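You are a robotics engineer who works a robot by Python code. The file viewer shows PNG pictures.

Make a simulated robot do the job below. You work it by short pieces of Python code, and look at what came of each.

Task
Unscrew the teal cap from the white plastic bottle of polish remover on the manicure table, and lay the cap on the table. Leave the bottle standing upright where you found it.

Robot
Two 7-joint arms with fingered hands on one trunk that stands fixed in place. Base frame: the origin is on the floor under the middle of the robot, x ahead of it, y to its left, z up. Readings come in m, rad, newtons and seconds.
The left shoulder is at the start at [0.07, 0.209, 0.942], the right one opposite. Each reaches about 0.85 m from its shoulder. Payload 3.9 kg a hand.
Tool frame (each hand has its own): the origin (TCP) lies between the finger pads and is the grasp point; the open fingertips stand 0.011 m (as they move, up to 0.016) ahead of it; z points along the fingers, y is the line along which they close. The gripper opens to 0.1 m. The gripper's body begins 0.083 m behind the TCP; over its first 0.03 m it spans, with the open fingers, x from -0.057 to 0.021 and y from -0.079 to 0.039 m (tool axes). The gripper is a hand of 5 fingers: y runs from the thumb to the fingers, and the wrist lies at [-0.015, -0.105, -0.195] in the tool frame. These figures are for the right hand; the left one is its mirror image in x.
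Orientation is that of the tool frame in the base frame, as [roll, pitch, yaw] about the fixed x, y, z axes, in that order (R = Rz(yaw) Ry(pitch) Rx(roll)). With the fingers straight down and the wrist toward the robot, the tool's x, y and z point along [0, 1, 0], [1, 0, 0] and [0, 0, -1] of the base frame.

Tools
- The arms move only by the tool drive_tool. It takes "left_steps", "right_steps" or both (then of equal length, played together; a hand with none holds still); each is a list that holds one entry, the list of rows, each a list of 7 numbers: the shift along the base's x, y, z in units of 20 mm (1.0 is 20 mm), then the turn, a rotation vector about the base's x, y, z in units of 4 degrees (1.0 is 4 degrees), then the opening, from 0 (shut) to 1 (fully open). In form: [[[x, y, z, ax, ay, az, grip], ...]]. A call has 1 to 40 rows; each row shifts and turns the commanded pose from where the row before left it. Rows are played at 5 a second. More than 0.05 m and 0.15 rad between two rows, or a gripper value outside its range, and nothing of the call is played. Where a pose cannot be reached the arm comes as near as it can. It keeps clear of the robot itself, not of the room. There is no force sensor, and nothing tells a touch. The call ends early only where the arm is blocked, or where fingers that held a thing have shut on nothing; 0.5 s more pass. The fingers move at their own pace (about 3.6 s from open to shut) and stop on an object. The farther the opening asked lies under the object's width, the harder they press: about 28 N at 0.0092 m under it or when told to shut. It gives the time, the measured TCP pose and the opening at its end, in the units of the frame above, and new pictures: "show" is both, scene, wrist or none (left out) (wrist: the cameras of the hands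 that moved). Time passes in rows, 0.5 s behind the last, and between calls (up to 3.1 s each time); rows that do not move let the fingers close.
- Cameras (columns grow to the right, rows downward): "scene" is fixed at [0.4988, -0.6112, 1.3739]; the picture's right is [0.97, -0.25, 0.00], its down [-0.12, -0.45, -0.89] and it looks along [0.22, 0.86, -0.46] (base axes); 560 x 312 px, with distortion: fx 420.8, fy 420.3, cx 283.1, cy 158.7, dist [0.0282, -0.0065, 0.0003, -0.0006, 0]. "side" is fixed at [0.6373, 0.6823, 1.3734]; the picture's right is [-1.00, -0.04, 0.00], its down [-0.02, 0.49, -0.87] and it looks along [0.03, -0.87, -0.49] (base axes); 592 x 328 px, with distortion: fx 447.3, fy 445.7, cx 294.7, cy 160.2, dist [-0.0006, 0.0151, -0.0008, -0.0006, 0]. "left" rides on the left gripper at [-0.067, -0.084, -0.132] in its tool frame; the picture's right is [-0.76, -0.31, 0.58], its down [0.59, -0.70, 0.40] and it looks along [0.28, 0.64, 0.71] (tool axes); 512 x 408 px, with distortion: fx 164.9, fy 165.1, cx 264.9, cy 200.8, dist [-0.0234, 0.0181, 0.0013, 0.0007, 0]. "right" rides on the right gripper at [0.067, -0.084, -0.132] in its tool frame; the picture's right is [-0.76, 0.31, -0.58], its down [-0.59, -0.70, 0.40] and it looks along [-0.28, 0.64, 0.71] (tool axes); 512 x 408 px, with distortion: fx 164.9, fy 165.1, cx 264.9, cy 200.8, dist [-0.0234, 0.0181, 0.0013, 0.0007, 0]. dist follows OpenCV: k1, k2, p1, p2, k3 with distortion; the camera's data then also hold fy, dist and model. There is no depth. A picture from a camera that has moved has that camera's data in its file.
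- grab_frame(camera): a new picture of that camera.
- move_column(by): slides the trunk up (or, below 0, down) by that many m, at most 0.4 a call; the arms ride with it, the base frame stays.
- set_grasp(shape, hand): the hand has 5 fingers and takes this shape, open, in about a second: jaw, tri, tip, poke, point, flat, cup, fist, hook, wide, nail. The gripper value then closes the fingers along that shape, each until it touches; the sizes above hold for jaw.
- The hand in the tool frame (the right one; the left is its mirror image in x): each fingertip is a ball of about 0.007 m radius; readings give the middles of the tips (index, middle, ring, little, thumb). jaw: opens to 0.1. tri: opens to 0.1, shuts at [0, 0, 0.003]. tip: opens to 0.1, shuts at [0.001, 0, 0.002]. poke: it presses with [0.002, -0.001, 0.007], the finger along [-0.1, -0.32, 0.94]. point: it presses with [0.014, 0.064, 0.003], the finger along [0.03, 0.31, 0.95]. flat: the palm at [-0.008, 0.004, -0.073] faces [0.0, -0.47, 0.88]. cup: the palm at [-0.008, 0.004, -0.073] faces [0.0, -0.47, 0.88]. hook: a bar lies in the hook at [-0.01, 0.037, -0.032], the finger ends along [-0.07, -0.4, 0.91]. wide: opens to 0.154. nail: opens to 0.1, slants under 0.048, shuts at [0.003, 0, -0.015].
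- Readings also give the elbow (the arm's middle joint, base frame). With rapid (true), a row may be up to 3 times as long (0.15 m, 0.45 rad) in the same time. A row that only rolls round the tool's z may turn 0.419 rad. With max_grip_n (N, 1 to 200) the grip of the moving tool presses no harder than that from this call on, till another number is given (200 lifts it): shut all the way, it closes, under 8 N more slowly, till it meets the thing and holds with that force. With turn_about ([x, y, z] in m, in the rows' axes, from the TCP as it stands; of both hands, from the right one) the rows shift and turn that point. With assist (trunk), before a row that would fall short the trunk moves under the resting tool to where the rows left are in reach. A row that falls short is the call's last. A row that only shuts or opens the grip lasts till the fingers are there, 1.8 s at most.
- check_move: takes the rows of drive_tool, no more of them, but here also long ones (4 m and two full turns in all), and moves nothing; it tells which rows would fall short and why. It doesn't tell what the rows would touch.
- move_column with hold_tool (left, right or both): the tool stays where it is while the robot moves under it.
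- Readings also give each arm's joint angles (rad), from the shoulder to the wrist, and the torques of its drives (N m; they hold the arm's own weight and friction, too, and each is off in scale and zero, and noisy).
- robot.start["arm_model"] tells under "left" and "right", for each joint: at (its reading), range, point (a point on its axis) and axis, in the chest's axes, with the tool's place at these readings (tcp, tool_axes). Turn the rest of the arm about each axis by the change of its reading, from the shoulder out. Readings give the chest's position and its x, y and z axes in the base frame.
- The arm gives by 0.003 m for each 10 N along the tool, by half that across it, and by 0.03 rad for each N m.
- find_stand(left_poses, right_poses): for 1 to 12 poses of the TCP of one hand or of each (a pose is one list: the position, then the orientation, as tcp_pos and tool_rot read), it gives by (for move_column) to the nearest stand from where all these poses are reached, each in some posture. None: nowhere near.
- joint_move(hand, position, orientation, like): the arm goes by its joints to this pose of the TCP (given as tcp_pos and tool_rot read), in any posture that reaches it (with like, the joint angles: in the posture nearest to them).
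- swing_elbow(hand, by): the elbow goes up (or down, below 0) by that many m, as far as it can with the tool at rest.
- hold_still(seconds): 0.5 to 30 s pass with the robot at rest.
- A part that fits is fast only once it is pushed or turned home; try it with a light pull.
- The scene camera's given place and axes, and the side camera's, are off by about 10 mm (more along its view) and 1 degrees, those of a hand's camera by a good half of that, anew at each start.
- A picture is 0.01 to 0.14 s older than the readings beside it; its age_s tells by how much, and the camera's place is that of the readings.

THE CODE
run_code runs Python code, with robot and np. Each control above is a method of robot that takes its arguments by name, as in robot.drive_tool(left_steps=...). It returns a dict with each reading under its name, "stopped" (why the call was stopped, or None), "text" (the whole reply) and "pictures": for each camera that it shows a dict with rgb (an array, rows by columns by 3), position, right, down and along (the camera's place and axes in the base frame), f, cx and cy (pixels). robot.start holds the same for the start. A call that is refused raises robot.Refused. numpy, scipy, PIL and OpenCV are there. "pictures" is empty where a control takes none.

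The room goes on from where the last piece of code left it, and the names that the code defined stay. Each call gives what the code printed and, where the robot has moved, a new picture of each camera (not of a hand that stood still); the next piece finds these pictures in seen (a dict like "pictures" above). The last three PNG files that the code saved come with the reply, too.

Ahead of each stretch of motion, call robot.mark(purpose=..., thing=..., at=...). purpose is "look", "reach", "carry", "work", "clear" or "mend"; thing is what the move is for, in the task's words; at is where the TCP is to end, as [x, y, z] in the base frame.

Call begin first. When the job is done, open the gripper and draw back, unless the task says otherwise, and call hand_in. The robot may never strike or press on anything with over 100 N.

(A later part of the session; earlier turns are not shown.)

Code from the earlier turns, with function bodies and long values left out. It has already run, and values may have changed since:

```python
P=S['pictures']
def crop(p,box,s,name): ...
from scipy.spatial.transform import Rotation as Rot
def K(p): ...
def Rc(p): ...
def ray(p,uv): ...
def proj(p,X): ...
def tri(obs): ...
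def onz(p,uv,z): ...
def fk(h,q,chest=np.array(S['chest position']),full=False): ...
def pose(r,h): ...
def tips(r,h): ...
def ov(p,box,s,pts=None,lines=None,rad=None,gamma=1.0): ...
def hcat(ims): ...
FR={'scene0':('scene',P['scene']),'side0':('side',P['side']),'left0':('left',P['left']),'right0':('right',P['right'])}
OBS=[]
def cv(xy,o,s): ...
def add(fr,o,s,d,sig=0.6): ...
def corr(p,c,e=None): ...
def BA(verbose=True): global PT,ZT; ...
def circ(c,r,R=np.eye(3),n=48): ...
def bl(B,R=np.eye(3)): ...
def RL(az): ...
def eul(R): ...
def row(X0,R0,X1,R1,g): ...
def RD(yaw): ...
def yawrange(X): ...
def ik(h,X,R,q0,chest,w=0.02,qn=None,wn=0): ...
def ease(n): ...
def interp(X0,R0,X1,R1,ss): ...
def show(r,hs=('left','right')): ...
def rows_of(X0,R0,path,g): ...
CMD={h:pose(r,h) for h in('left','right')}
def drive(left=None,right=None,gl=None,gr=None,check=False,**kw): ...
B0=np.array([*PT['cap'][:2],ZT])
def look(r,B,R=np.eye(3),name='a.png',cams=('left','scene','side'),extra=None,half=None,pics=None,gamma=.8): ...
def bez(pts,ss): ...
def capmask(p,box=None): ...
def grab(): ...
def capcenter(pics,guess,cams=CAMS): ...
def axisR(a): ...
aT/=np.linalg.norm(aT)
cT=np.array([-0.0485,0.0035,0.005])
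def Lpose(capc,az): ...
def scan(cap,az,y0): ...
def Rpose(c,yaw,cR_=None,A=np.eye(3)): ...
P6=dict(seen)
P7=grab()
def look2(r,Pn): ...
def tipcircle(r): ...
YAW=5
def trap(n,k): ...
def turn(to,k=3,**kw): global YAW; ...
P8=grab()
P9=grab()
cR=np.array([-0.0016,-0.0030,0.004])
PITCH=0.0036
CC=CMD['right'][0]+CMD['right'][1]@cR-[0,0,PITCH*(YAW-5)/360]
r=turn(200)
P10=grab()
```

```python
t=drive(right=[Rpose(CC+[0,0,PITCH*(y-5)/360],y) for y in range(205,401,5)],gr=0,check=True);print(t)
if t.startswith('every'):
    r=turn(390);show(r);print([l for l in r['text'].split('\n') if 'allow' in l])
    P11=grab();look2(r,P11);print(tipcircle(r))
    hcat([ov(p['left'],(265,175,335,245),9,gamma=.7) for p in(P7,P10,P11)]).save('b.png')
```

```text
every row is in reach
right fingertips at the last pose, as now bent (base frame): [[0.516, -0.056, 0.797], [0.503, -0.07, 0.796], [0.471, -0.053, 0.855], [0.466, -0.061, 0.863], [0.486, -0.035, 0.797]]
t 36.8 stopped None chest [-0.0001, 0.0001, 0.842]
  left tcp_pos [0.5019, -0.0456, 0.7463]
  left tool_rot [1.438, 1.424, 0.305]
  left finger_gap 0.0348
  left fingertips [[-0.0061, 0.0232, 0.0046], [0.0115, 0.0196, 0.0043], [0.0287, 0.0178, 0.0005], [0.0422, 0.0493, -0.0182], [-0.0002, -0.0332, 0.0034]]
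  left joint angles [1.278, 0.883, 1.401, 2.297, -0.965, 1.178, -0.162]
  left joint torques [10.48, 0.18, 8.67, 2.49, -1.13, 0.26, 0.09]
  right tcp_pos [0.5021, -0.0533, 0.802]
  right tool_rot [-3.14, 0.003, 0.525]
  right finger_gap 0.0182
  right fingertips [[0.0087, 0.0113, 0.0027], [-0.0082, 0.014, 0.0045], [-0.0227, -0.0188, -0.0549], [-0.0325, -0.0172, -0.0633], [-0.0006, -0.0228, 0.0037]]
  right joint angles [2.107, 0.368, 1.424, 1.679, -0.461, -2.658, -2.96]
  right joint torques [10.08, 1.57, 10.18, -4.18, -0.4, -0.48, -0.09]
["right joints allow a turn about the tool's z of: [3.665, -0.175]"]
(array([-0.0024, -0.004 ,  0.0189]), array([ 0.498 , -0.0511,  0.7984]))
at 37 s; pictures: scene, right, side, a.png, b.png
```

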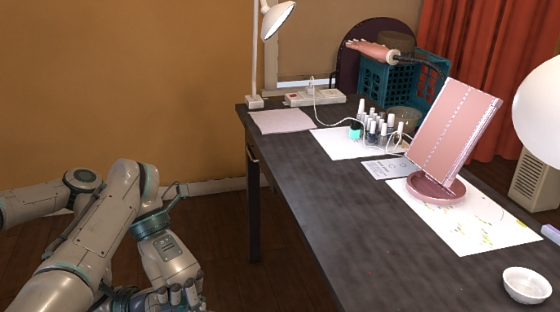

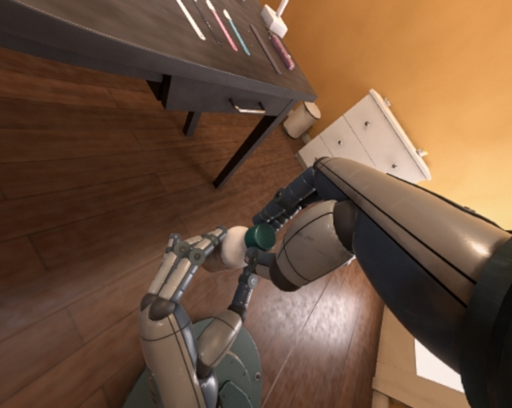

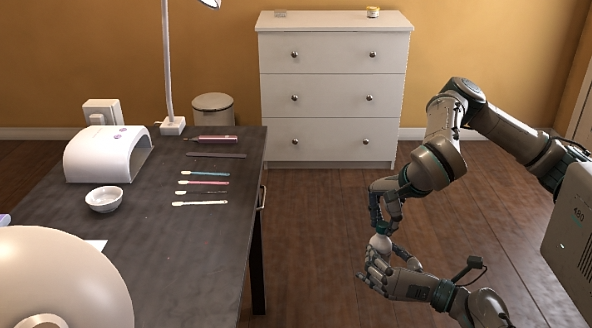

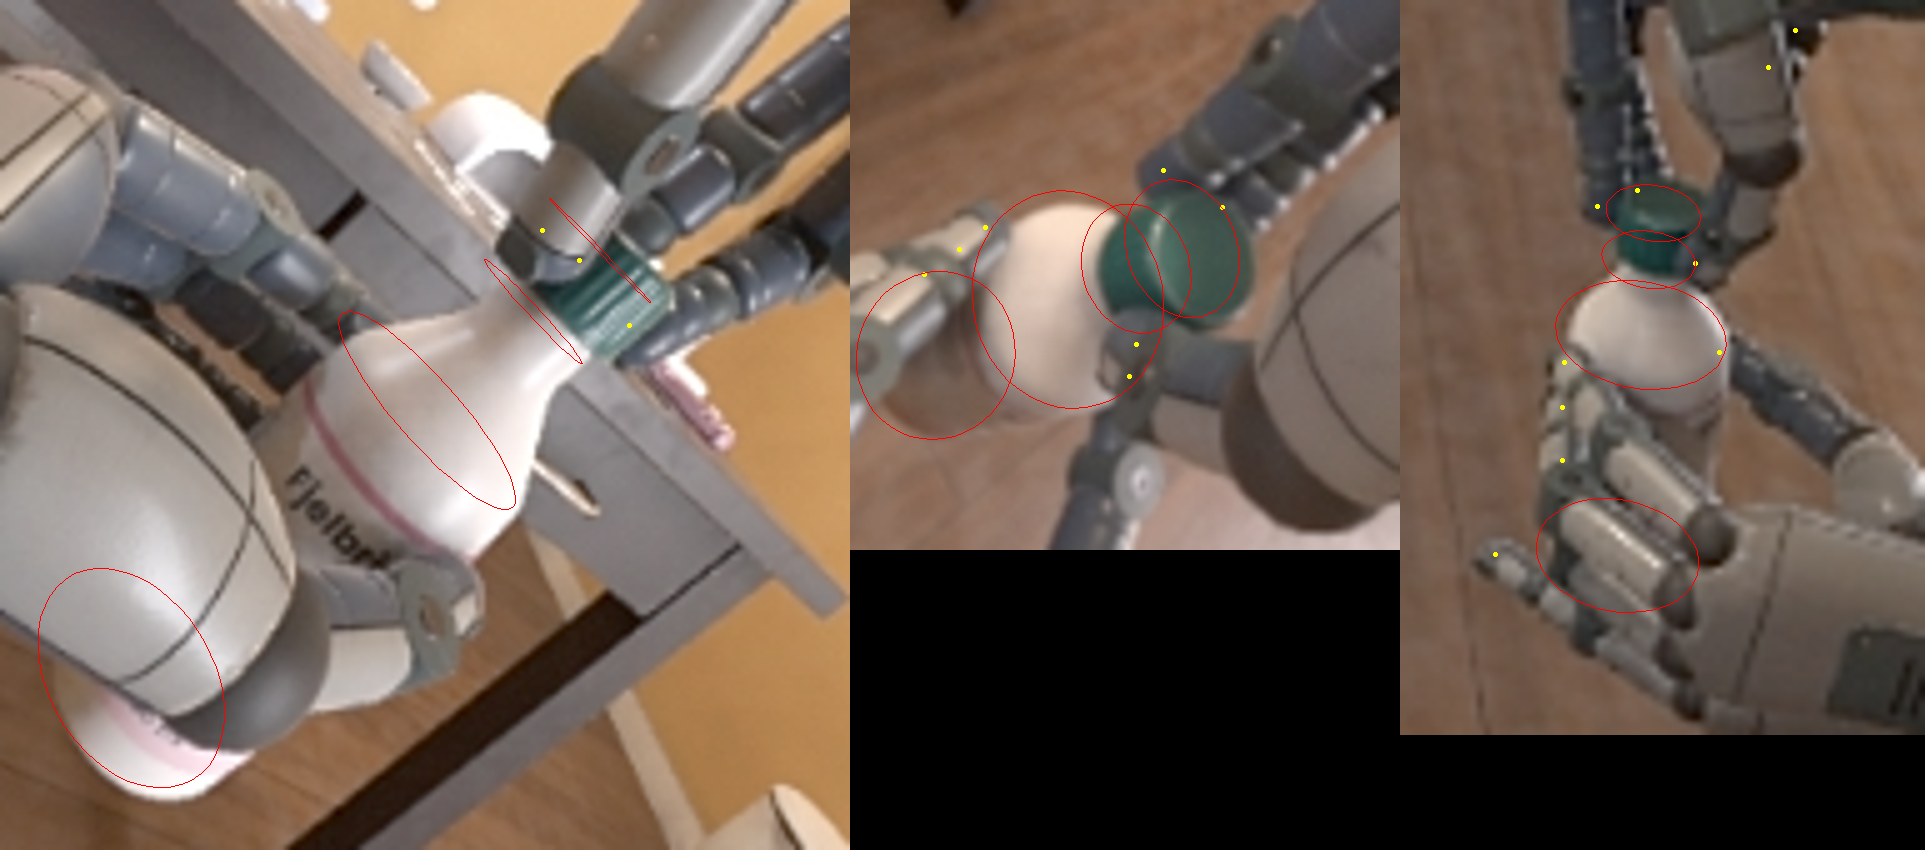

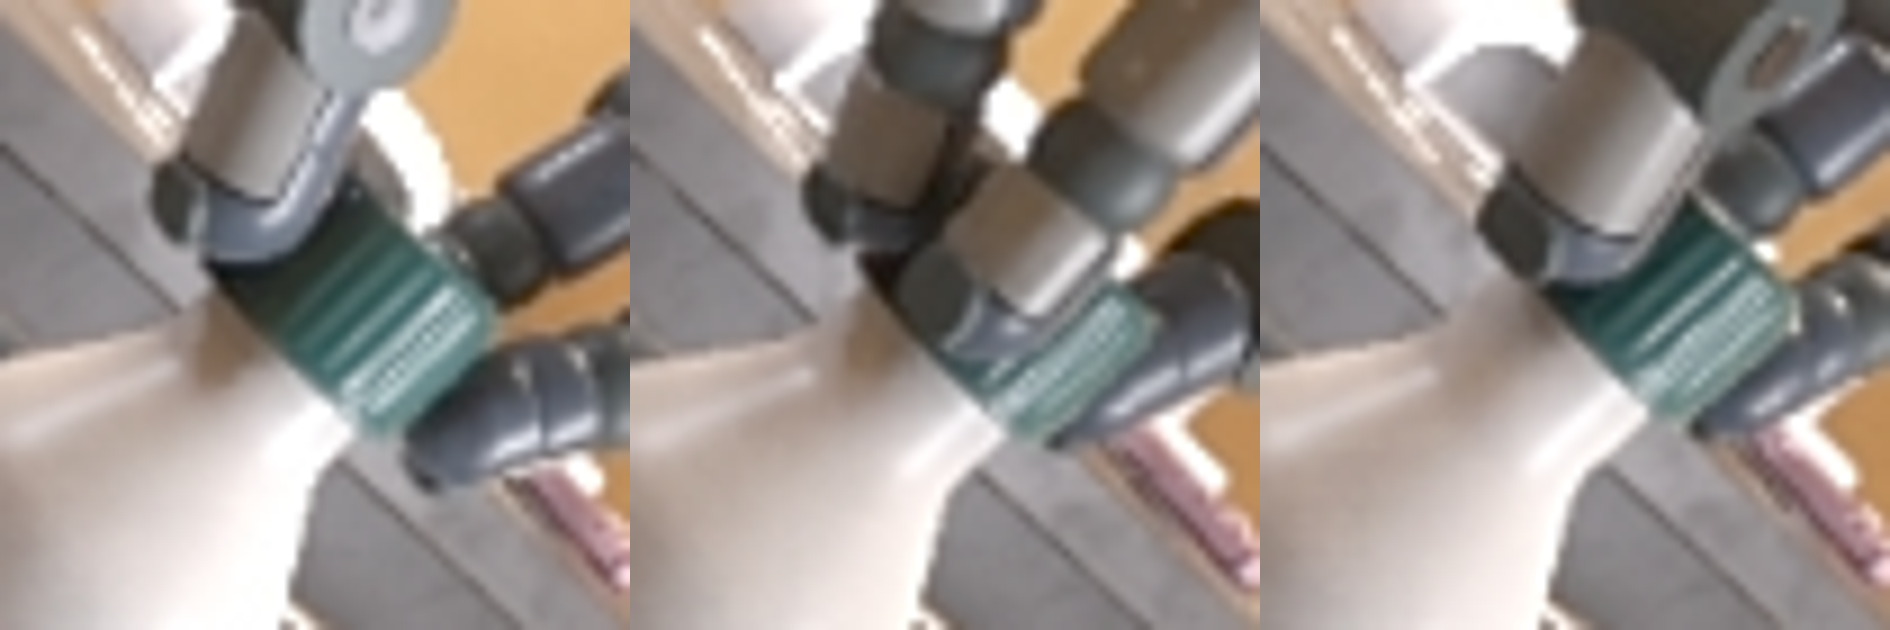

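```python
X0,R0=CMD['right']
robot.mark(purpose='work',thing='teal cap',at=[float(v) for v in X0+[0,0,0.004]])
r=drive(right=[(X0+[0,0,d],R0) for d in(0.002,0.004)],gr=0);show(r)
P12=grab();print(tipcircle(r))
hcat([ov(p['left'],(235,170,340,280),8,gamma=.7) for p in(P11,P12)]).save('b.png')
```

```text
t 37.4 stopped None chest [-0.0004, 0.0002, 0.842]
  left tcp_pos [0.5017, -0.0454, 0.746]
  left tool_rot [1.438, 1.424, 0.305]
  left finger_gap 0.0348
  left fingertips [[-0.0061, 0.0232, 0.0046], [0.0115, 0.0196, 0.0043], [0.0276, 0.017, 0.0004], [0.0422, 0.0493, -0.0182], [-0.0002, -0.0332, 0.0034]]
  left joint angles [1.278, 0.883, 1.4, 2.297, -0.965, 1.178, -0.161]
  left joint torques [11.27, 0.45, 8.68, 2.89, -1.1, 0.04, 0.03]
  right tcp_pos [0.5007, -0.0549, 0.8054]
  right tool_rot [3.141, 0.001, 0.522]
  right finger_gap 0.0185
  right fingertips [[0.0087, 0.0113, 0.0027], [-0.0082, 0.014, 0.0045], [-0.0227, -0.0188, -0.0549], [-0.0325, -0.0172, -0.0633], [-0.0006, -0.0225, 0.0032]]
  right joint angles [2.117, 0.365, 1.421, 1.674, -0.45, -2.66, -2.962]
  right joint torques [10.67, 0.95, 9.83, -5.14, -0.4, -0.68, -0.07]
(array([-0.0024, -0.0038,  0.0188]), array([ 0.4967, -0.0528,  0.8019]))
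at 37 s; pictures: scene, right, side, b.png
```

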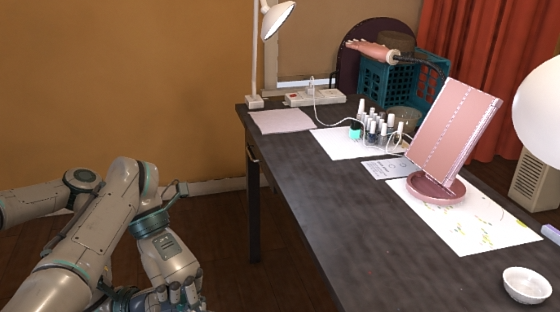

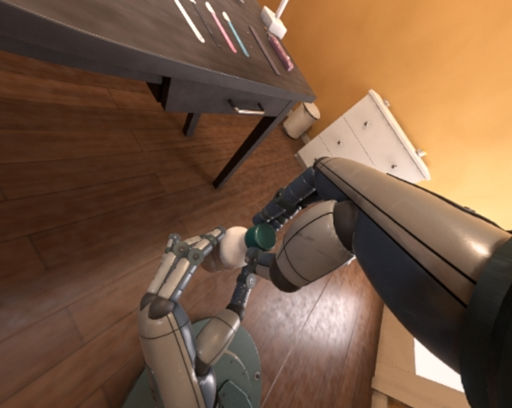

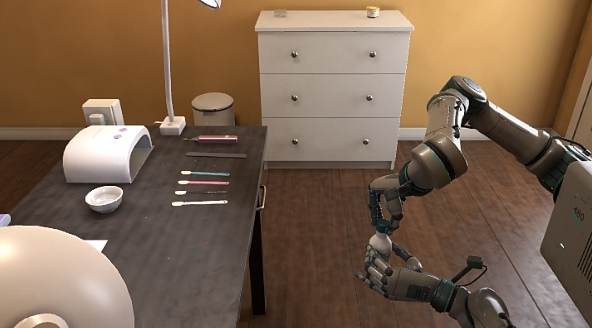

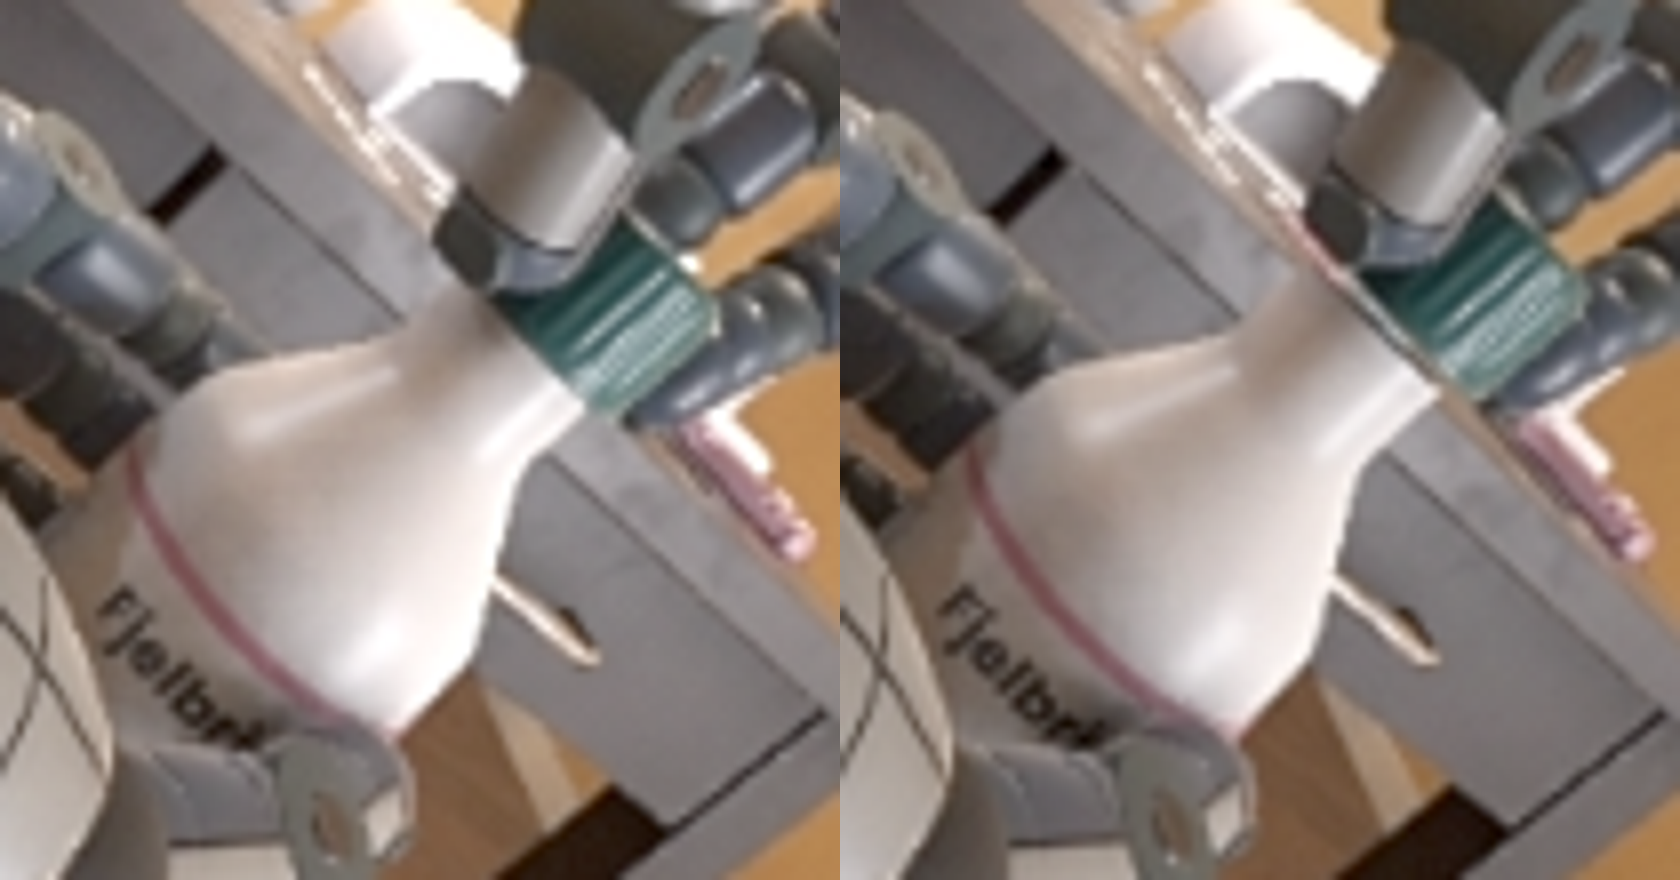

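```python
cR=np.array([-0.002,-0.0038,0.0036])
YL=99;TILT=11
def Rlay(yaw,tilt): return RD(yaw)@Rot.from_rotvec([-np.radians(tilt),0,0]).as_matrix()
Rl=Rlay(YL,TILT);print(Rl[:,2])
CL=np.array([0.812,-0.095,ZT+0.0082*np.cos(np.radians(TILT))+0.013*np.sin(np.radians(TILT))+0.001])
XLAY=CL-Rl@cR
shR=np.array(r['chest position'])+[0.07,-0.2087,0];wT=np.array([-0.015,-0.1052,-0.195])
print(XLAY,np.linalg.norm(XLAY+Rl@wT-shR))
XHV=XLAY+[-0.006,0,0.018];print(np.linalg.norm(XHV+Rl@wT-shR))
from scipy.interpolate import PchipInterpolator as PI
X0,R0=CMD['right'];n=40;k=np.arange(1,n+1)
yaws=np.r_[390,390+(YL-390)*trap(n-1,4)]
px=PI([0,3,17,24,31,37,40],[X0[0],X0[0],0.505,0.575,0.70,0.79,XHV[0]])(k)
py=PI([0,2,14,26,40],[X0[1],X0[1],-0.12,-0.125,XHV[1]])(k)
pz=PI([0,3,8,18,28,35,40],[X0[2],X0[2]+0.016,0.825,0.822,0.826,0.82,XHV[2]])(k)
tl=PI([0,24,37,40],[0,0,TILT-0.5,TILT])(k)
rp=[(np.array([a,b,c]),Rlay(y,t_)) for a,b,c,y,t_ in zip(px,py,pz,yaws,tl)]
print(np.array([np.linalg.norm(X+R@wT-shR) for X,R in rp]).round(3))
rw=np.array(rows_of(X0,R0,rp,0));print(np.linalg.norm(rw[:,:3],axis=1).max()*.02,np.linalg.norm(rw[:,3:6],axis=1).max()*np.radians(4))
print(drive(right=rp+[(XLAY,Rl)],gr=0,check=True) if False else drive(right=rp[1:]+[(XLAY,Rl)],gr=0,check=True))
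```

```text
[ 0.1885  0.0298 -0.9816]
[ 0.8147 -0.0925  0.7855] 0.6244709581551808
0.6222170293082466
[0.466 0.472 0.479 0.488 0.5   0.511 0.52  0.529 0.537 0.545 0.552 0.558 0.564 0.569 0.573 0.576 0.577 0.579 0.583 0.588 0.593 0.599 0.603 0.606 0.609 0.614
 0.619 0.623 0.626 0.627 0.625 0.622 0.62  0.618 0.617 0.616 0.615 0.617 0.619 0.622]
0.019595307702410407 0.1424959837637801
every row is in reach
right fingertips at the last pose, as now bent (base frame): [[0.827, -0.083, 0.785], [0.831, -0.099, 0.785], [0.791, -0.12, 0.836], [0.793, -0.129, 0.845], [0.794, -0.097, 0.779]]
at 37 s; pictures: scene, side
```

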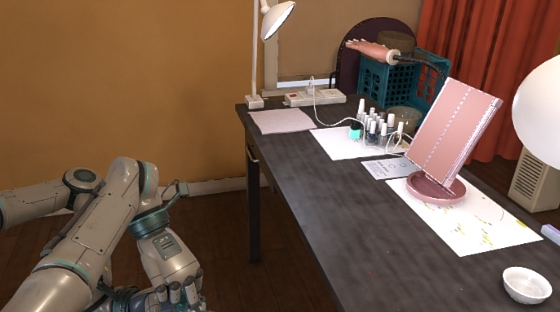

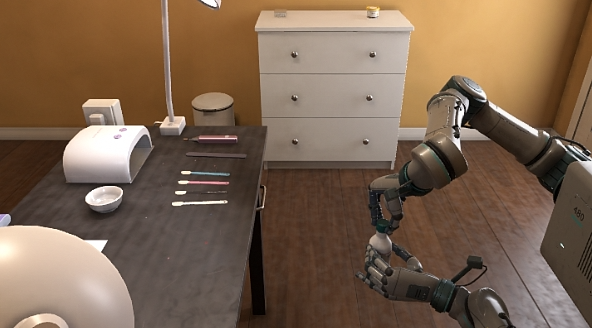

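```python
px=PI([0,3,16,24,31,37,40],[X0[0],X0[0],0.503,0.555,0.675,0.787,XHV[0]])(k)
rp=[(np.array([a,b,c]),Rlay(y,t_)) for a,b,c,y,t_ in zip(px,py,pz,yaws,tl)]
print(np.array([np.linalg.norm(X+R@wT-shR) for X,R in rp]).round(3))
t=drive(right=rp,gr=0,check=True);print(t)
if t.startswith('every'):
    robot.mark(purpose='carry',thing='teal cap',at=[float(v) for v in XLAY])
    r=drive(right=rp,gr=0);show(r)
    P13=grab();print(tipcircle(r))
    X,R=pose(r,'right');cm=X+R@cR;print('cmd',CMD['right'][0],'cap',cm)
    def capl(c,R): return [circ(c+R@[0,0,s*0.0082],0.013,R) for s in(-1,1)]
    ims=[]
    for c,hw,s in(('scene',30,10),('side',30,10),('left',25,12)):
        p=corr(P13[c],c);uv=proj(p,cm)[0].astype(int)
        ims.append(ov(p,tuple(int(v) for v in(uv[0]-hw,uv[1]-hw,uv[0]+hw,uv[1]+hw)),s,tips(r,'right'),lines=capl(cm,R),gamma=.7))
    hcat(ims).save('a.png')
```

```text
[0.466 0.472 0.479 0.488 0.5   0.51  0.52  0.529 0.537 0.544 0.551 0.558 0.563 0.568 0.572 0.575 0.577 0.579 0.582 0.584 0.586 0.587 0.588 0.587 0.587 0.59
 0.593 0.597 0.6   0.601 0.601 0.601 0.602 0.605 0.608 0.611 0.612 0.615 0.619 0.622]
every row is in reach
right fingertips at the last pose, as now bent (base frame): [[0.82, -0.083, 0.803], [0.825, -0.099, 0.803], [0.784, -0.12, 0.854], [0.786, -0.129, 0.863], [0.788, -0.097, 0.797]]
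t 45.9 stopped None chest [-0.0006, -0.0003, 0.8426]
  left tcp_pos [0.5018, -0.0456, 0.7459]
  left tool_rot [1.436, 1.426, 0.303]
  left finger_gap 0.0348
  left fingertips [[-0.0053, 0.023, 0.0043], [0.0104, 0.0207, 0.0044], [0.0271, 0.0183, 0.0006], [0.0434, 0.0533, -0.0199], [0.0005, -0.0325, 0.0026]]
  left joint angles [1.279, 0.883, 1.401, 2.299, -0.96, 1.178, -0.162]
  left joint torques [10.98, 0.39, 8.94, 2.97, -1.25, -0.11, 0.04]
  right tcp_pos [0.8091, -0.0935, 0.8039]
  right tool_rot [2.952, -0.005, 1.731]
  right finger_gap 0.0191
  right fingertips [[0.0087, 0.0113, 0.0027], [-0.0092, 0.0131, 0.0033], [-0.0227, -0.0188, -0.0549], [-0.0325, -0.0172, -0.0633], [0.0003, -0.0238, 0.0034]]
  right joint angles [1.963, -0.286, -0.737, 0.436, 1.215, -0.963, 0.016]
  right joint torques [15.47, 1.13, -3.4, -7.92, 0.21, 1.07, -0.06]
(array([-0.002 , -0.0047,  0.0192]), array([ 0.8054, -0.096 ,  0.7999]))
cmd [ 0.8087 -0.0925  0.8035] cap [ 0.8064 -0.0959  0.7996]
at 46 s; pictures: scene, right, side, a.png
```

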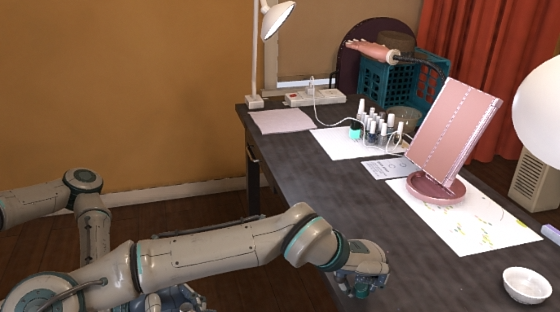

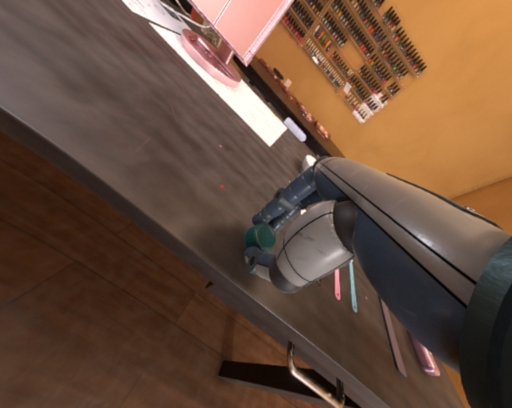

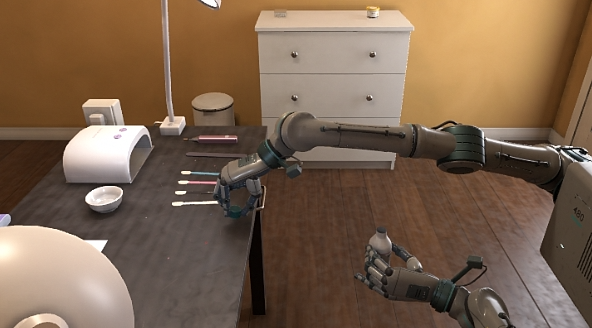

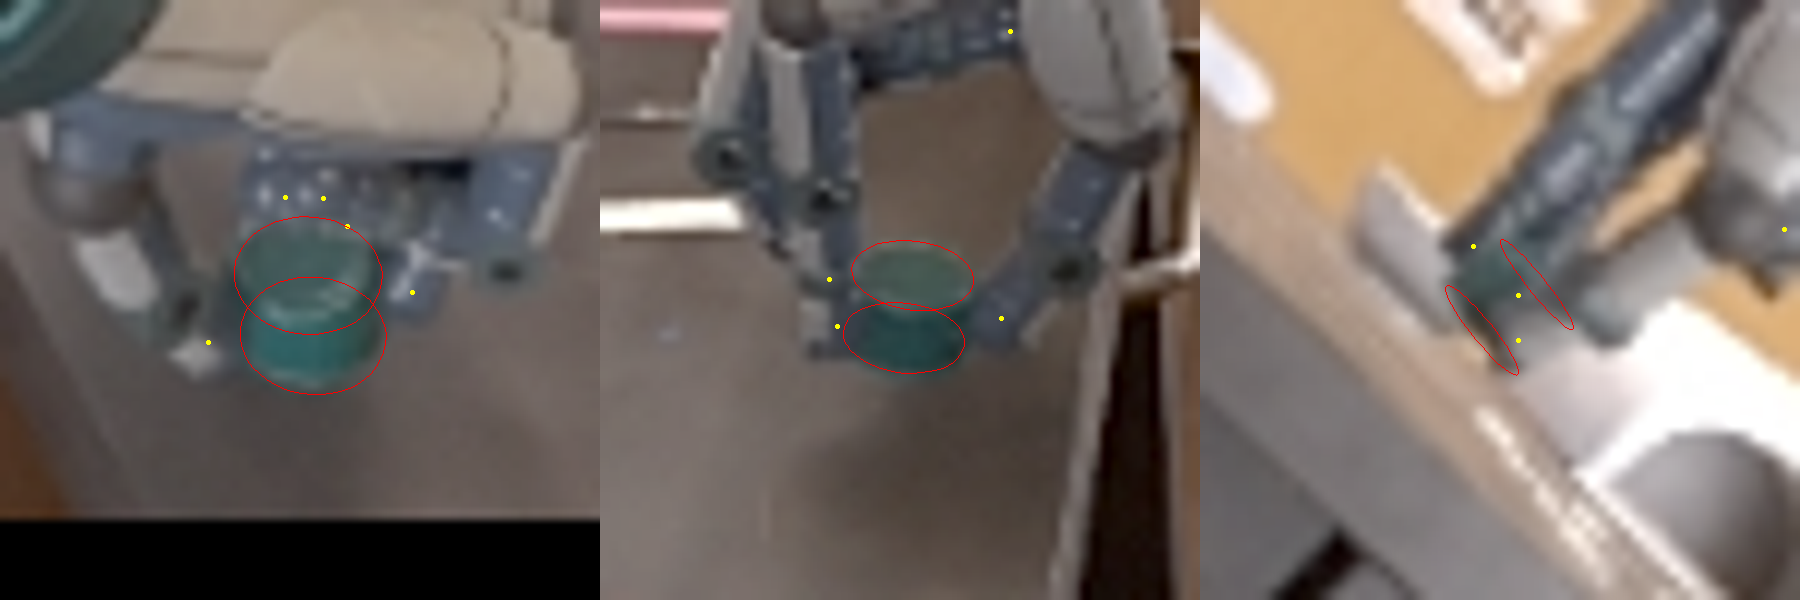

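```python
p=corr(P13['right'],'right')
edge=[np.array([[0.7615+0.024*(0.1-y)*1.0,y,ZT] for y in np.linspace(0.1,-0.3,30)])]
ov(p,(150,110,380,340),5,np.array([PT[n] for n in('t_red','t_p1','t_red2','we')]),lines=edge+[circ([0.812,-0.095,ZT],0.013)]).save('a.png')
a=p['rgb'].astype(float);d=(a[...,0]-a[...,1])[178:195,214:231];d=np.clip(d-np.median(d)-8,0,None);yy,xx=np.mgrid[178:195,214:231]
uv=np.array([(d*xx).sum(),(d*yy).sum()])/d.sum();print(uv,proj(p,PT['t_red']))
FR['right13']=('right',P13['right']);OBS.append(('right13','t_red',uv,0.8));BA(False)
```

```text
[221.7346 185.946 ] [[221.1861 185.1188]]
scene [ 0.0119 -0.0019  0.0202 -0.0114  0.0167 -0.0132] [0.0034 0.0027 0.0033 0.0031 0.0039 0.0033]
side [-0.0093  0.0082  0.0047  0.0046  0.0001  0.0071] [0.0027 0.002  0.0019 0.0028 0.0035 0.0024]
left [ 0.0019 -0.0013  0.0017 -0.0008 -0.0029  0.0095] [0.0008 0.0009 0.0012 0.0016 0.0023 0.0023]
right [ 0.0015 -0.0001  0.0042 -0.0085  0.007  -0.0097] [0.0009 0.001  0.0014 0.0031 0.0028 0.0024]
ZT 0.769532564432559 0.0010004090270512094 rms 0.4910535718452989
cap [0.9076 0.0514 0.9046] [0.001  0.0008 0.0008]
at 46 s; pictures: a.png
```

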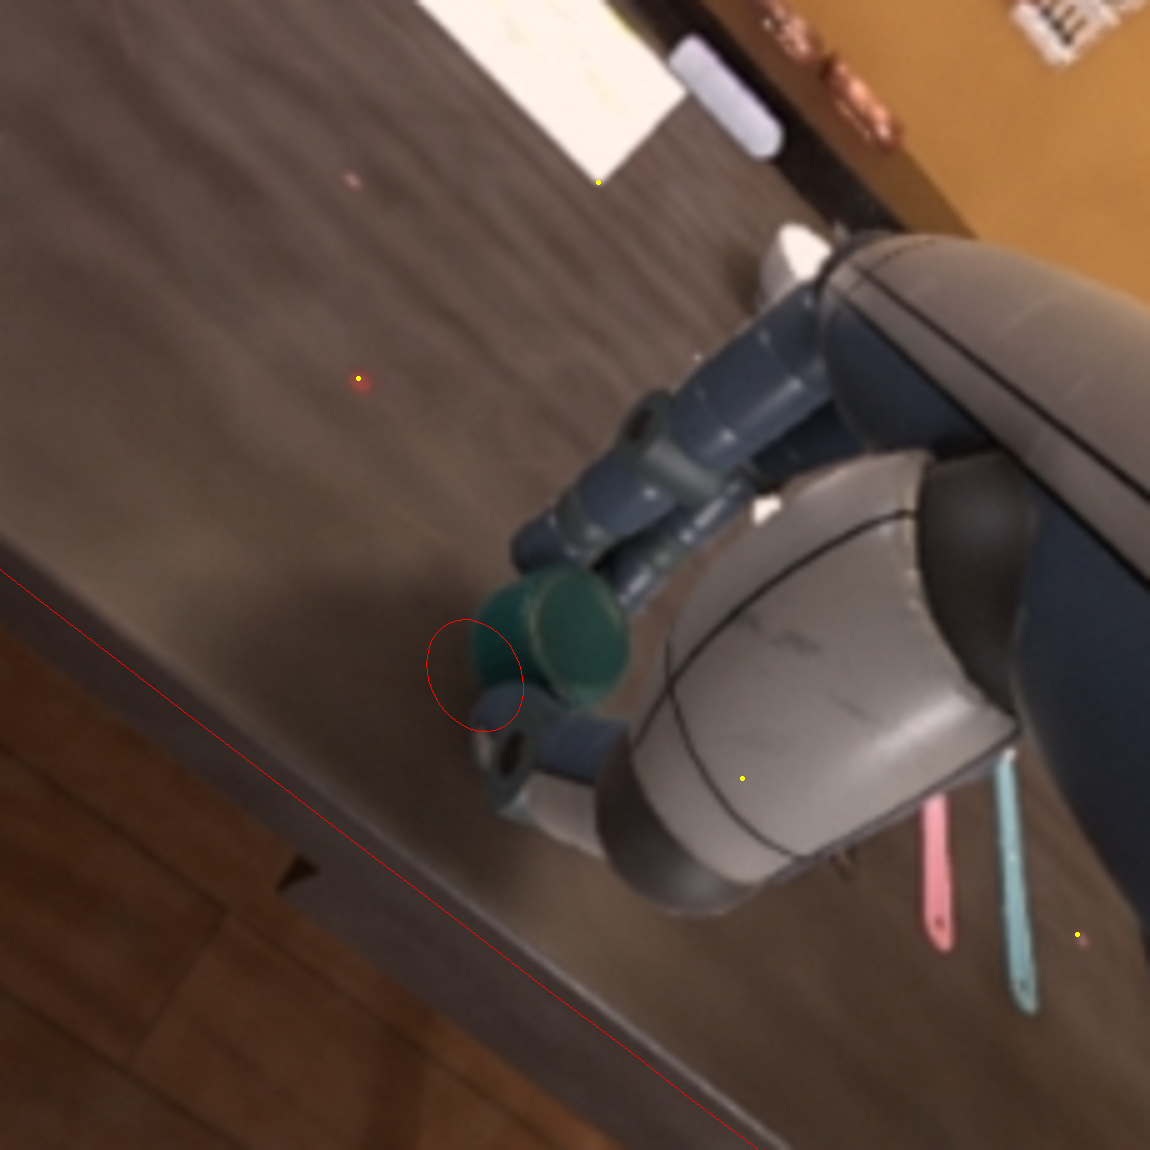

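```python
XL2=XLAY+[0.001,0,-0.0007]
robot.mark(purpose='carry',thing='teal cap',at=[float(v) for v in XL2])
r=drive(right=interp(*CMD['right'],XL2,Rl,ease(5)),gr=0);show(r,['right'])
if r['stopped'] is None and abs(r['right_tcp_pos'][2]-XL2[2])<0.0025:
    robot.mark(purpose='clear',thing='teal cap',at=[float(v) for v in XL2+[0,0,0.003]])
    r=drive(right=[(XL2,Rl),(XL2+[0,0,0.001],Rl),(XL2+[-0.0005,0,0.002],Rl),(XL2+[-0.001,0,0.003],Rl)],gr=[0.30,0.37,0.44,0.5]);show(r,['right'])
P14=grab()
hcat([ov(P14['scene'],(330,255,395,312),10,gamma=.7),ov(P14['side'],(200,180,265,240),10,gamma=.7),ov(P14['right'],(220,195,300,285),7,gamma=.7)]).save('a.png')
```

```text
t 47.3 stopped None chest [-0.0006, -0.0001, 0.8426]
  right tcp_pos [0.8155, -0.0933, 0.7863]
  right tool_rot [2.953, -0.003, 1.733]
  right finger_gap 0.0191
  right fingertips [[0.0087, 0.0113, 0.0027], [-0.0092, 0.0131, 0.0033], [-0.0227, -0.0188, -0.0549], [-0.0325, -0.0172, -0.0633], [0.0003, -0.0238, 0.0034]]
  right joint angles [1.892, -0.251, -0.749, 0.342, 1.19, -0.956, 0.051]
  right joint torques [15.61, 0.71, -2.9, -7.73, 0.15, 1.03, -0.06]
t 49.3 stopped None chest [-0.0007, -0.0001, 0.8426]
  right tcp_pos [0.8149, -0.0916, 0.7881]
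  right tool_rot [2.953, -0.003, 1.733]
  right finger_gap 0.0487
  right fingertips [[0.0084, 0.0317, 0.003], [-0.0097, 0.0324, 0.0033], [-0.0238, -0.0173, -0.0413], [-0.0324, -0.0155, -0.0487], [0.0001, -0.0325, 0.0025]]
  right joint angles [1.901, -0.255, -0.747, 0.351, 1.19, -0.958, 0.049]
  right joint torques [15.4, 0.83, -3.04, -7.85, 0.12, 0.97, -0.03]
at 49 s; pictures: scene, right, side, a.png
```

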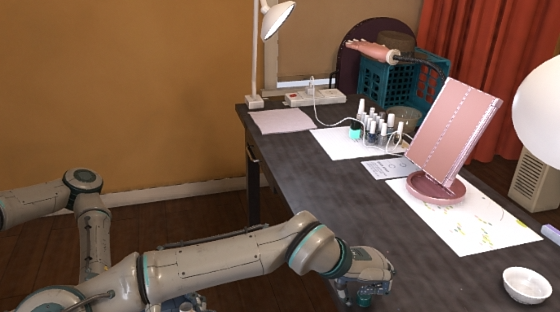

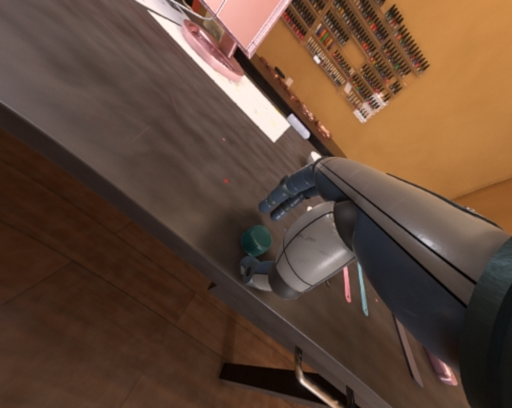

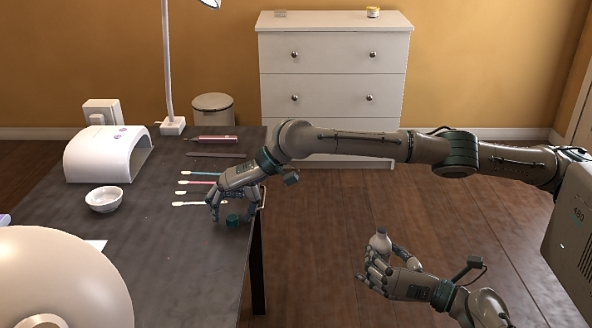

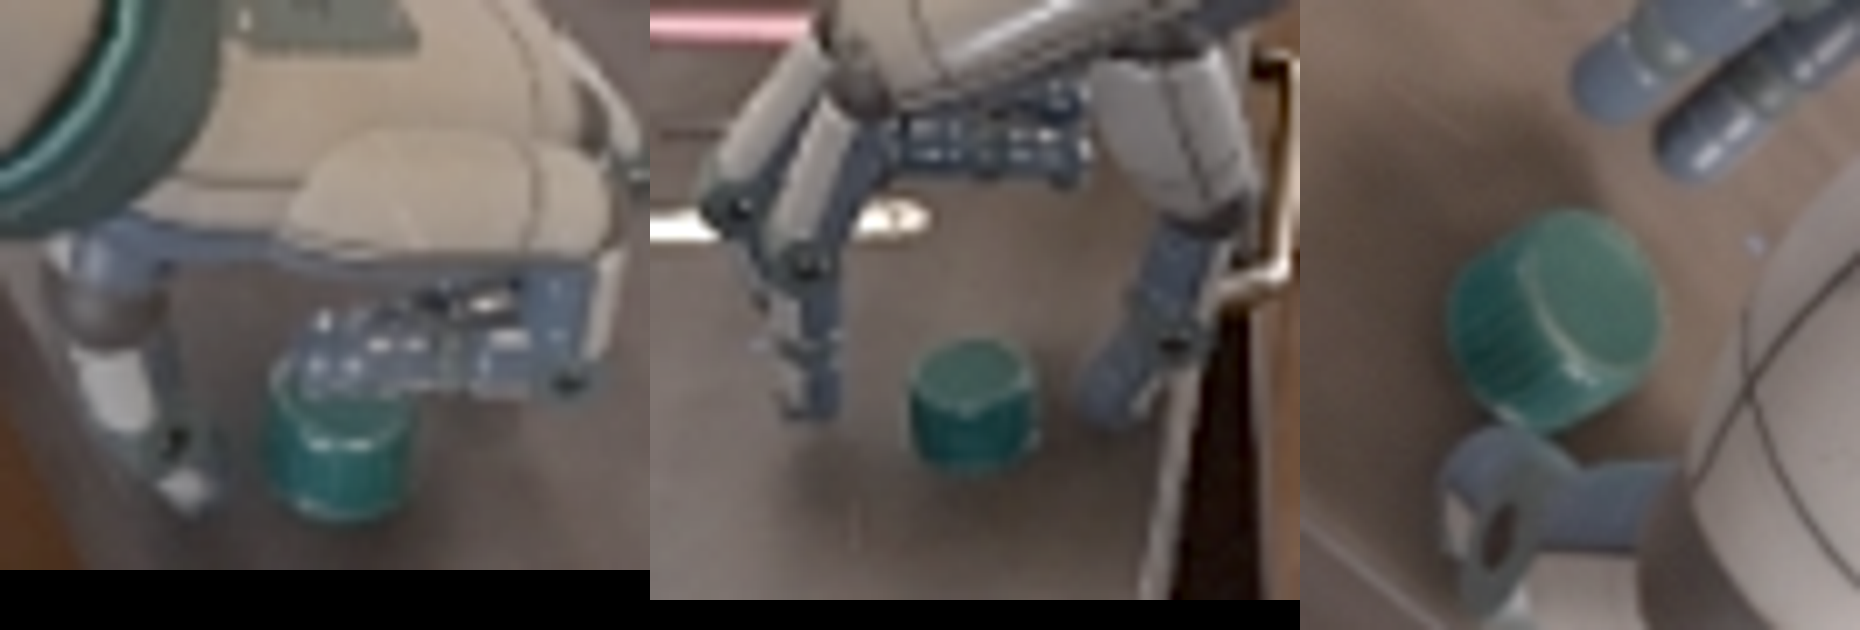

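```python
bT=cT-0.1265*aT+np.array([0.001,0,0])
_,RP=Lpose([0,0,0],-38)
shL=np.array([0.07,0.2087,0.8395]);wL=np.array([0.015,-0.1052,-0.195])
uu=np.r_[(B0-shL)[:2],0];uu/=np.linalg.norm(uu)
BP=np.r_[B0[:2],ZT]-0.0075*uu
XPL=BP-RP@bT;print(XPL,np.linalg.norm(XPL+RP@wL-shL))
XHL=XPL+[0,0,0.012]-0.004*uu
n=34
X0,R0=CMD['left'];ss=np.r_[np.zeros(4),ease(n-4)]
lpos=bez([X0,X0+[0.04,0.07,0.13],XHL+[-0.24,0.03,0.04],XHL+[-0.05,0.01,0.02],XHL],ss)
lp=[(X,Lpose([0,0,0],-65+27*s)[1]) for X,s in zip(lpos,ss)]
X0r,R0r=CMD['right'];XRE=np.array([0.60,-0.25,0.92]);s2=np.r_[ease(20),np.ones(n-20)]
rpos=bez([X0r,X0r+[-0.012,0,0.06],X0r+[-0.05,-0.03,0.09],XRE],s2)
rp=[(X,Rr[1]) for X,Rr in zip(rpos,interp(X0r,R0r,XRE,Rlay(100,11),s2))]
gr=np.clip(0.5+0.05*(np.arange(n)-6),0.5,1)
ok=True
for (X,R),(Y,Q) in list(zip(lp,rp)):
    b=X+R@bT
    if b[0]>0.68 and b[2]<ZT+0.011: ok=False
    print(b.round(3),Y.round(3),np.linalg.norm(Y+Q@wT-shR).round(3),np.linalg.norm((X+R@[-.067,-.084,-.132])-(Y+Q@[.067,-.084,-.132])).round(3),np.linalg.norm((X+R@cT)-(Y+Q@[.067,-.084,-.132])).round(3))
t=drive(left=lp,right=rp,gl=0,gr=gr,check=True);print(t,ok)
```

```text
[0.8993 0.0582 0.8484] 0.6240299110329761
[ 0.5   -0.05   0.668] [ 0.814 -0.093  0.789] 0.625 0.361 0.225
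[ 0.5   -0.05   0.668] [ 0.814 -0.093  0.792] 0.625 0.362 0.226
[ 0.5   -0.05   0.668] [ 0.812 -0.093  0.797] 0.625 0.362 0.227
[ 0.5   -0.05   0.668] [ 0.81  -0.093  0.804] 0.624 0.363 0.229
[ 0.501 -0.049  0.669] [ 0.807 -0.095  0.812] 0.623 0.362 0.23
[ 0.502 -0.047  0.673] [ 0.803 -0.097  0.821] 0.62 0.36 0.228
[ 0.504 -0.043  0.68 ] [ 0.797 -0.101  0.831] 0.617 0.356 0.223
[ 0.508 -0.038  0.689] [ 0.789 -0.106  0.841] 0.611 0.349 0.215
[ 0.513 -0.032  0.7  ] [ 0.778 -0.114  0.851] 0.603 0.34 0.205
[ 0.52  -0.024  0.712] [ 0.765 -0.123  0.861] 0.592 0.329 0.193
[ 0.528 -0.015  0.724] [ 0.748 -0.136  0.87 ] 0.579 0.316 0.182
[ 0.539 -0.006  0.737] [ 0.729 -0.15   0.879] 0.564 0.305 0.176
[0.552 0.004 0.75 ] [ 0.709 -0.166  0.887] 0.548 0.295 0.178
[0.568 0.013 0.762] [ 0.687 -0.183  0.895] 0.531 0.29 0.191
[0.586 0.023 0.772] [ 0.665 -0.2    0.902] 0.515 0.289 0.214
[0.606 0.032 0.781] [ 0.644 -0.216  0.908] 0.501 0.294 0.244
[0.629 0.04  0.789] [ 0.626 -0.23   0.913] 0.489 0.304 0.276
[0.654 0.047 0.794] [ 0.612 -0.241  0.917] 0.481 0.314 0.308
[0.68  0.052 0.798] [ 0.603 -0.248  0.919] 0.475 0.324 0.336
[0.706 0.057 0.801] [ 0.6  -0.25  0.92] 0.474 0.331 0.358
[0.733 0.06  0.802] [ 0.6  -0.25  0.92] 0.474 0.336 0.377
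[0.759 0.062 0.802] [ 0.6  -0.25  0.92] 0.474 0.342 0.396
[0.783 0.062 0.801] [ 0.6  -0.25  0.92] 0.474 0.349 0.414
[0.806 0.062 0.799] [ 0.6  -0.25  0.92] 0.474 0.356 0.431
[0.826 0.061 0.796] [ 0.6  -0.25  0.92] 0.474 0.362 0.447
[0.844 0.06  0.794] [ 0.6  -0.25  0.92] 0.474 0.369 0.46
[0.858 0.059 0.791] [ 0.6  -0.25  0.92] 0.474 0.374 0.472
[0.87  0.058 0.789] [ 0.6  -0.25  0.92] 0.474 0.379 0.481
[0.879 0.056 0.787] [ 0.6  -0.25  0.92] 0.474 0.382 0.489
[0.886 0.055 0.785] [ 0.6  -0.25  0.92] 0.474 0.385 0.494
[0.891 0.055 0.783] [ 0.6  -0.25  0.92] 0.474 0.387 0.498
[0.894 0.054 0.782] [ 0.6  -0.25  0.92] 0.474 0.388 0.5
[0.896 0.054 0.782] [ 0.6  -0.25  0.92] 0.474 0.388 0.502
[0.896 0.054 0.782] [ 0.6  -0.25  0.92] 0.474 0.389 0.502
every row is in reach
left fingertips at the last pose, as now bent (base frame): [[0.912, 0.073, 0.868], [0.913, 0.072, 0.852], [0.911, 0.075, 0.835], [0.916, 0.116, 0.824], [0.878, 0.031, 0.855]]
right fingertips at the last pose, as now bent (base frame): [[0.631, -0.236, 0.924], [0.634, -0.253, 0.924], [0.581, -0.278, 0.957], [0.582, -0.287, 0.965], [0.571, -0.255, 0.911]] True
at 49 s; pictures: scene, side
```

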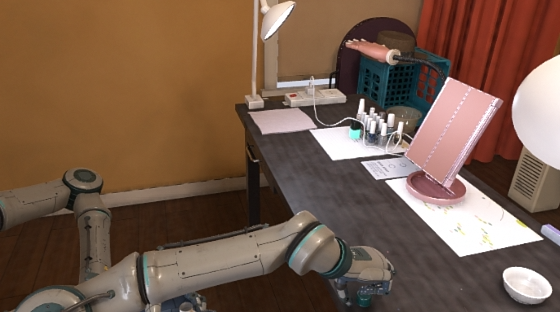

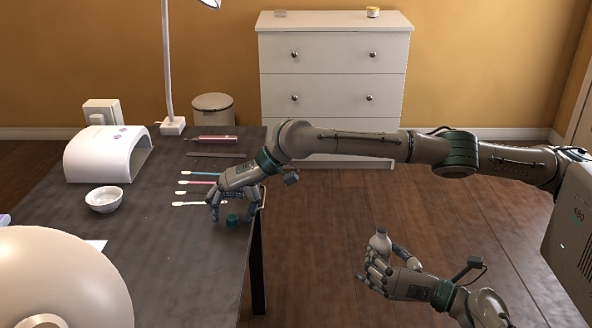

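```python
robot.mark(purpose='carry',thing='white plastic bottle of polish remover',at=[float(v) for v in XPL])
r=drive(left=lp,right=rp,gl=0,gr=gr,max_grip_n=16);show(r)
P15=grab();r15=r
prof=[(0.002,0.0245),(0.09,0.0245),(0.124,0.011)]
X,R=pose(r,'left');b=X+R@bT;print(b,R@aT)
look(r,b,axisR(R@aT),pics=P15,half=0.11)
p=corr(P15['right'],'right');uv=proj(p,b+[0,0,.06])[0].astype(int)
hcat([ov(p,tuple(int(v) for v in(uv[0]-35,uv[1]-40,uv[0]+35,uv[1]+40)),10,lines=bl(b,axisR(R@aT))),ov(corr(P15['scene'],'scene'),(345,175,405,255),10,lines=bl(b,axisR(R@aT))),ov(corr(P['scene'],'scene'),(345,175,405,255),10,lines=bl(B0))]).save('b.png')
```

```text
t 57.3 stopped None chest [0.0006, 0.0001, 0.8436]
  left tcp_pos [0.8975, 0.0571, 0.8595]
  left tool_rot [1.415, 1.415, 0.751]
  left finger_gap 0.0348
  left fingertips [[-0.0053, 0.023, 0.0043], [0.0104, 0.0207, 0.0044], [0.0273, 0.0174, 0.0021], [0.0435, 0.0521, -0.0204], [0.0005, -0.0325, 0.0026]]
  left joint angles [1.522, 0.084, 1.634, 0.49, -0.515, 0.466, 0.079]
  left joint torques [20.71, -0.19, 4.76, 0.69, -0.45, 0.52, -0.02]
  right tcp_pos [0.6015, -0.2499, 0.9192]
  right tool_rot [2.952, -0.002, 1.746]
  right finger_gap 0.0998
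  right fingertips [[0.0094, 0.0549, -0.0005], [-0.0094, 0.0554, 0.0028], [-0.0238, -0.0173, -0.0413], [-0.0324, -0.0155, -0.0487], [0.0003, -0.0585, 0.0032]]
  right joint angles [2.958, -0.159, -0.36, 1.625, 1.045, -0.864, -0.63]
  right joint torques [8.29, -0.16, -2.59, -11.24, 0.44, 0.77, -0.05]
[0.8988 0.052  0.7806] [-0.0049 -0.0025  1.    ]
at 57 s; pictures: scene, right, left, side, a.png, b.png
```

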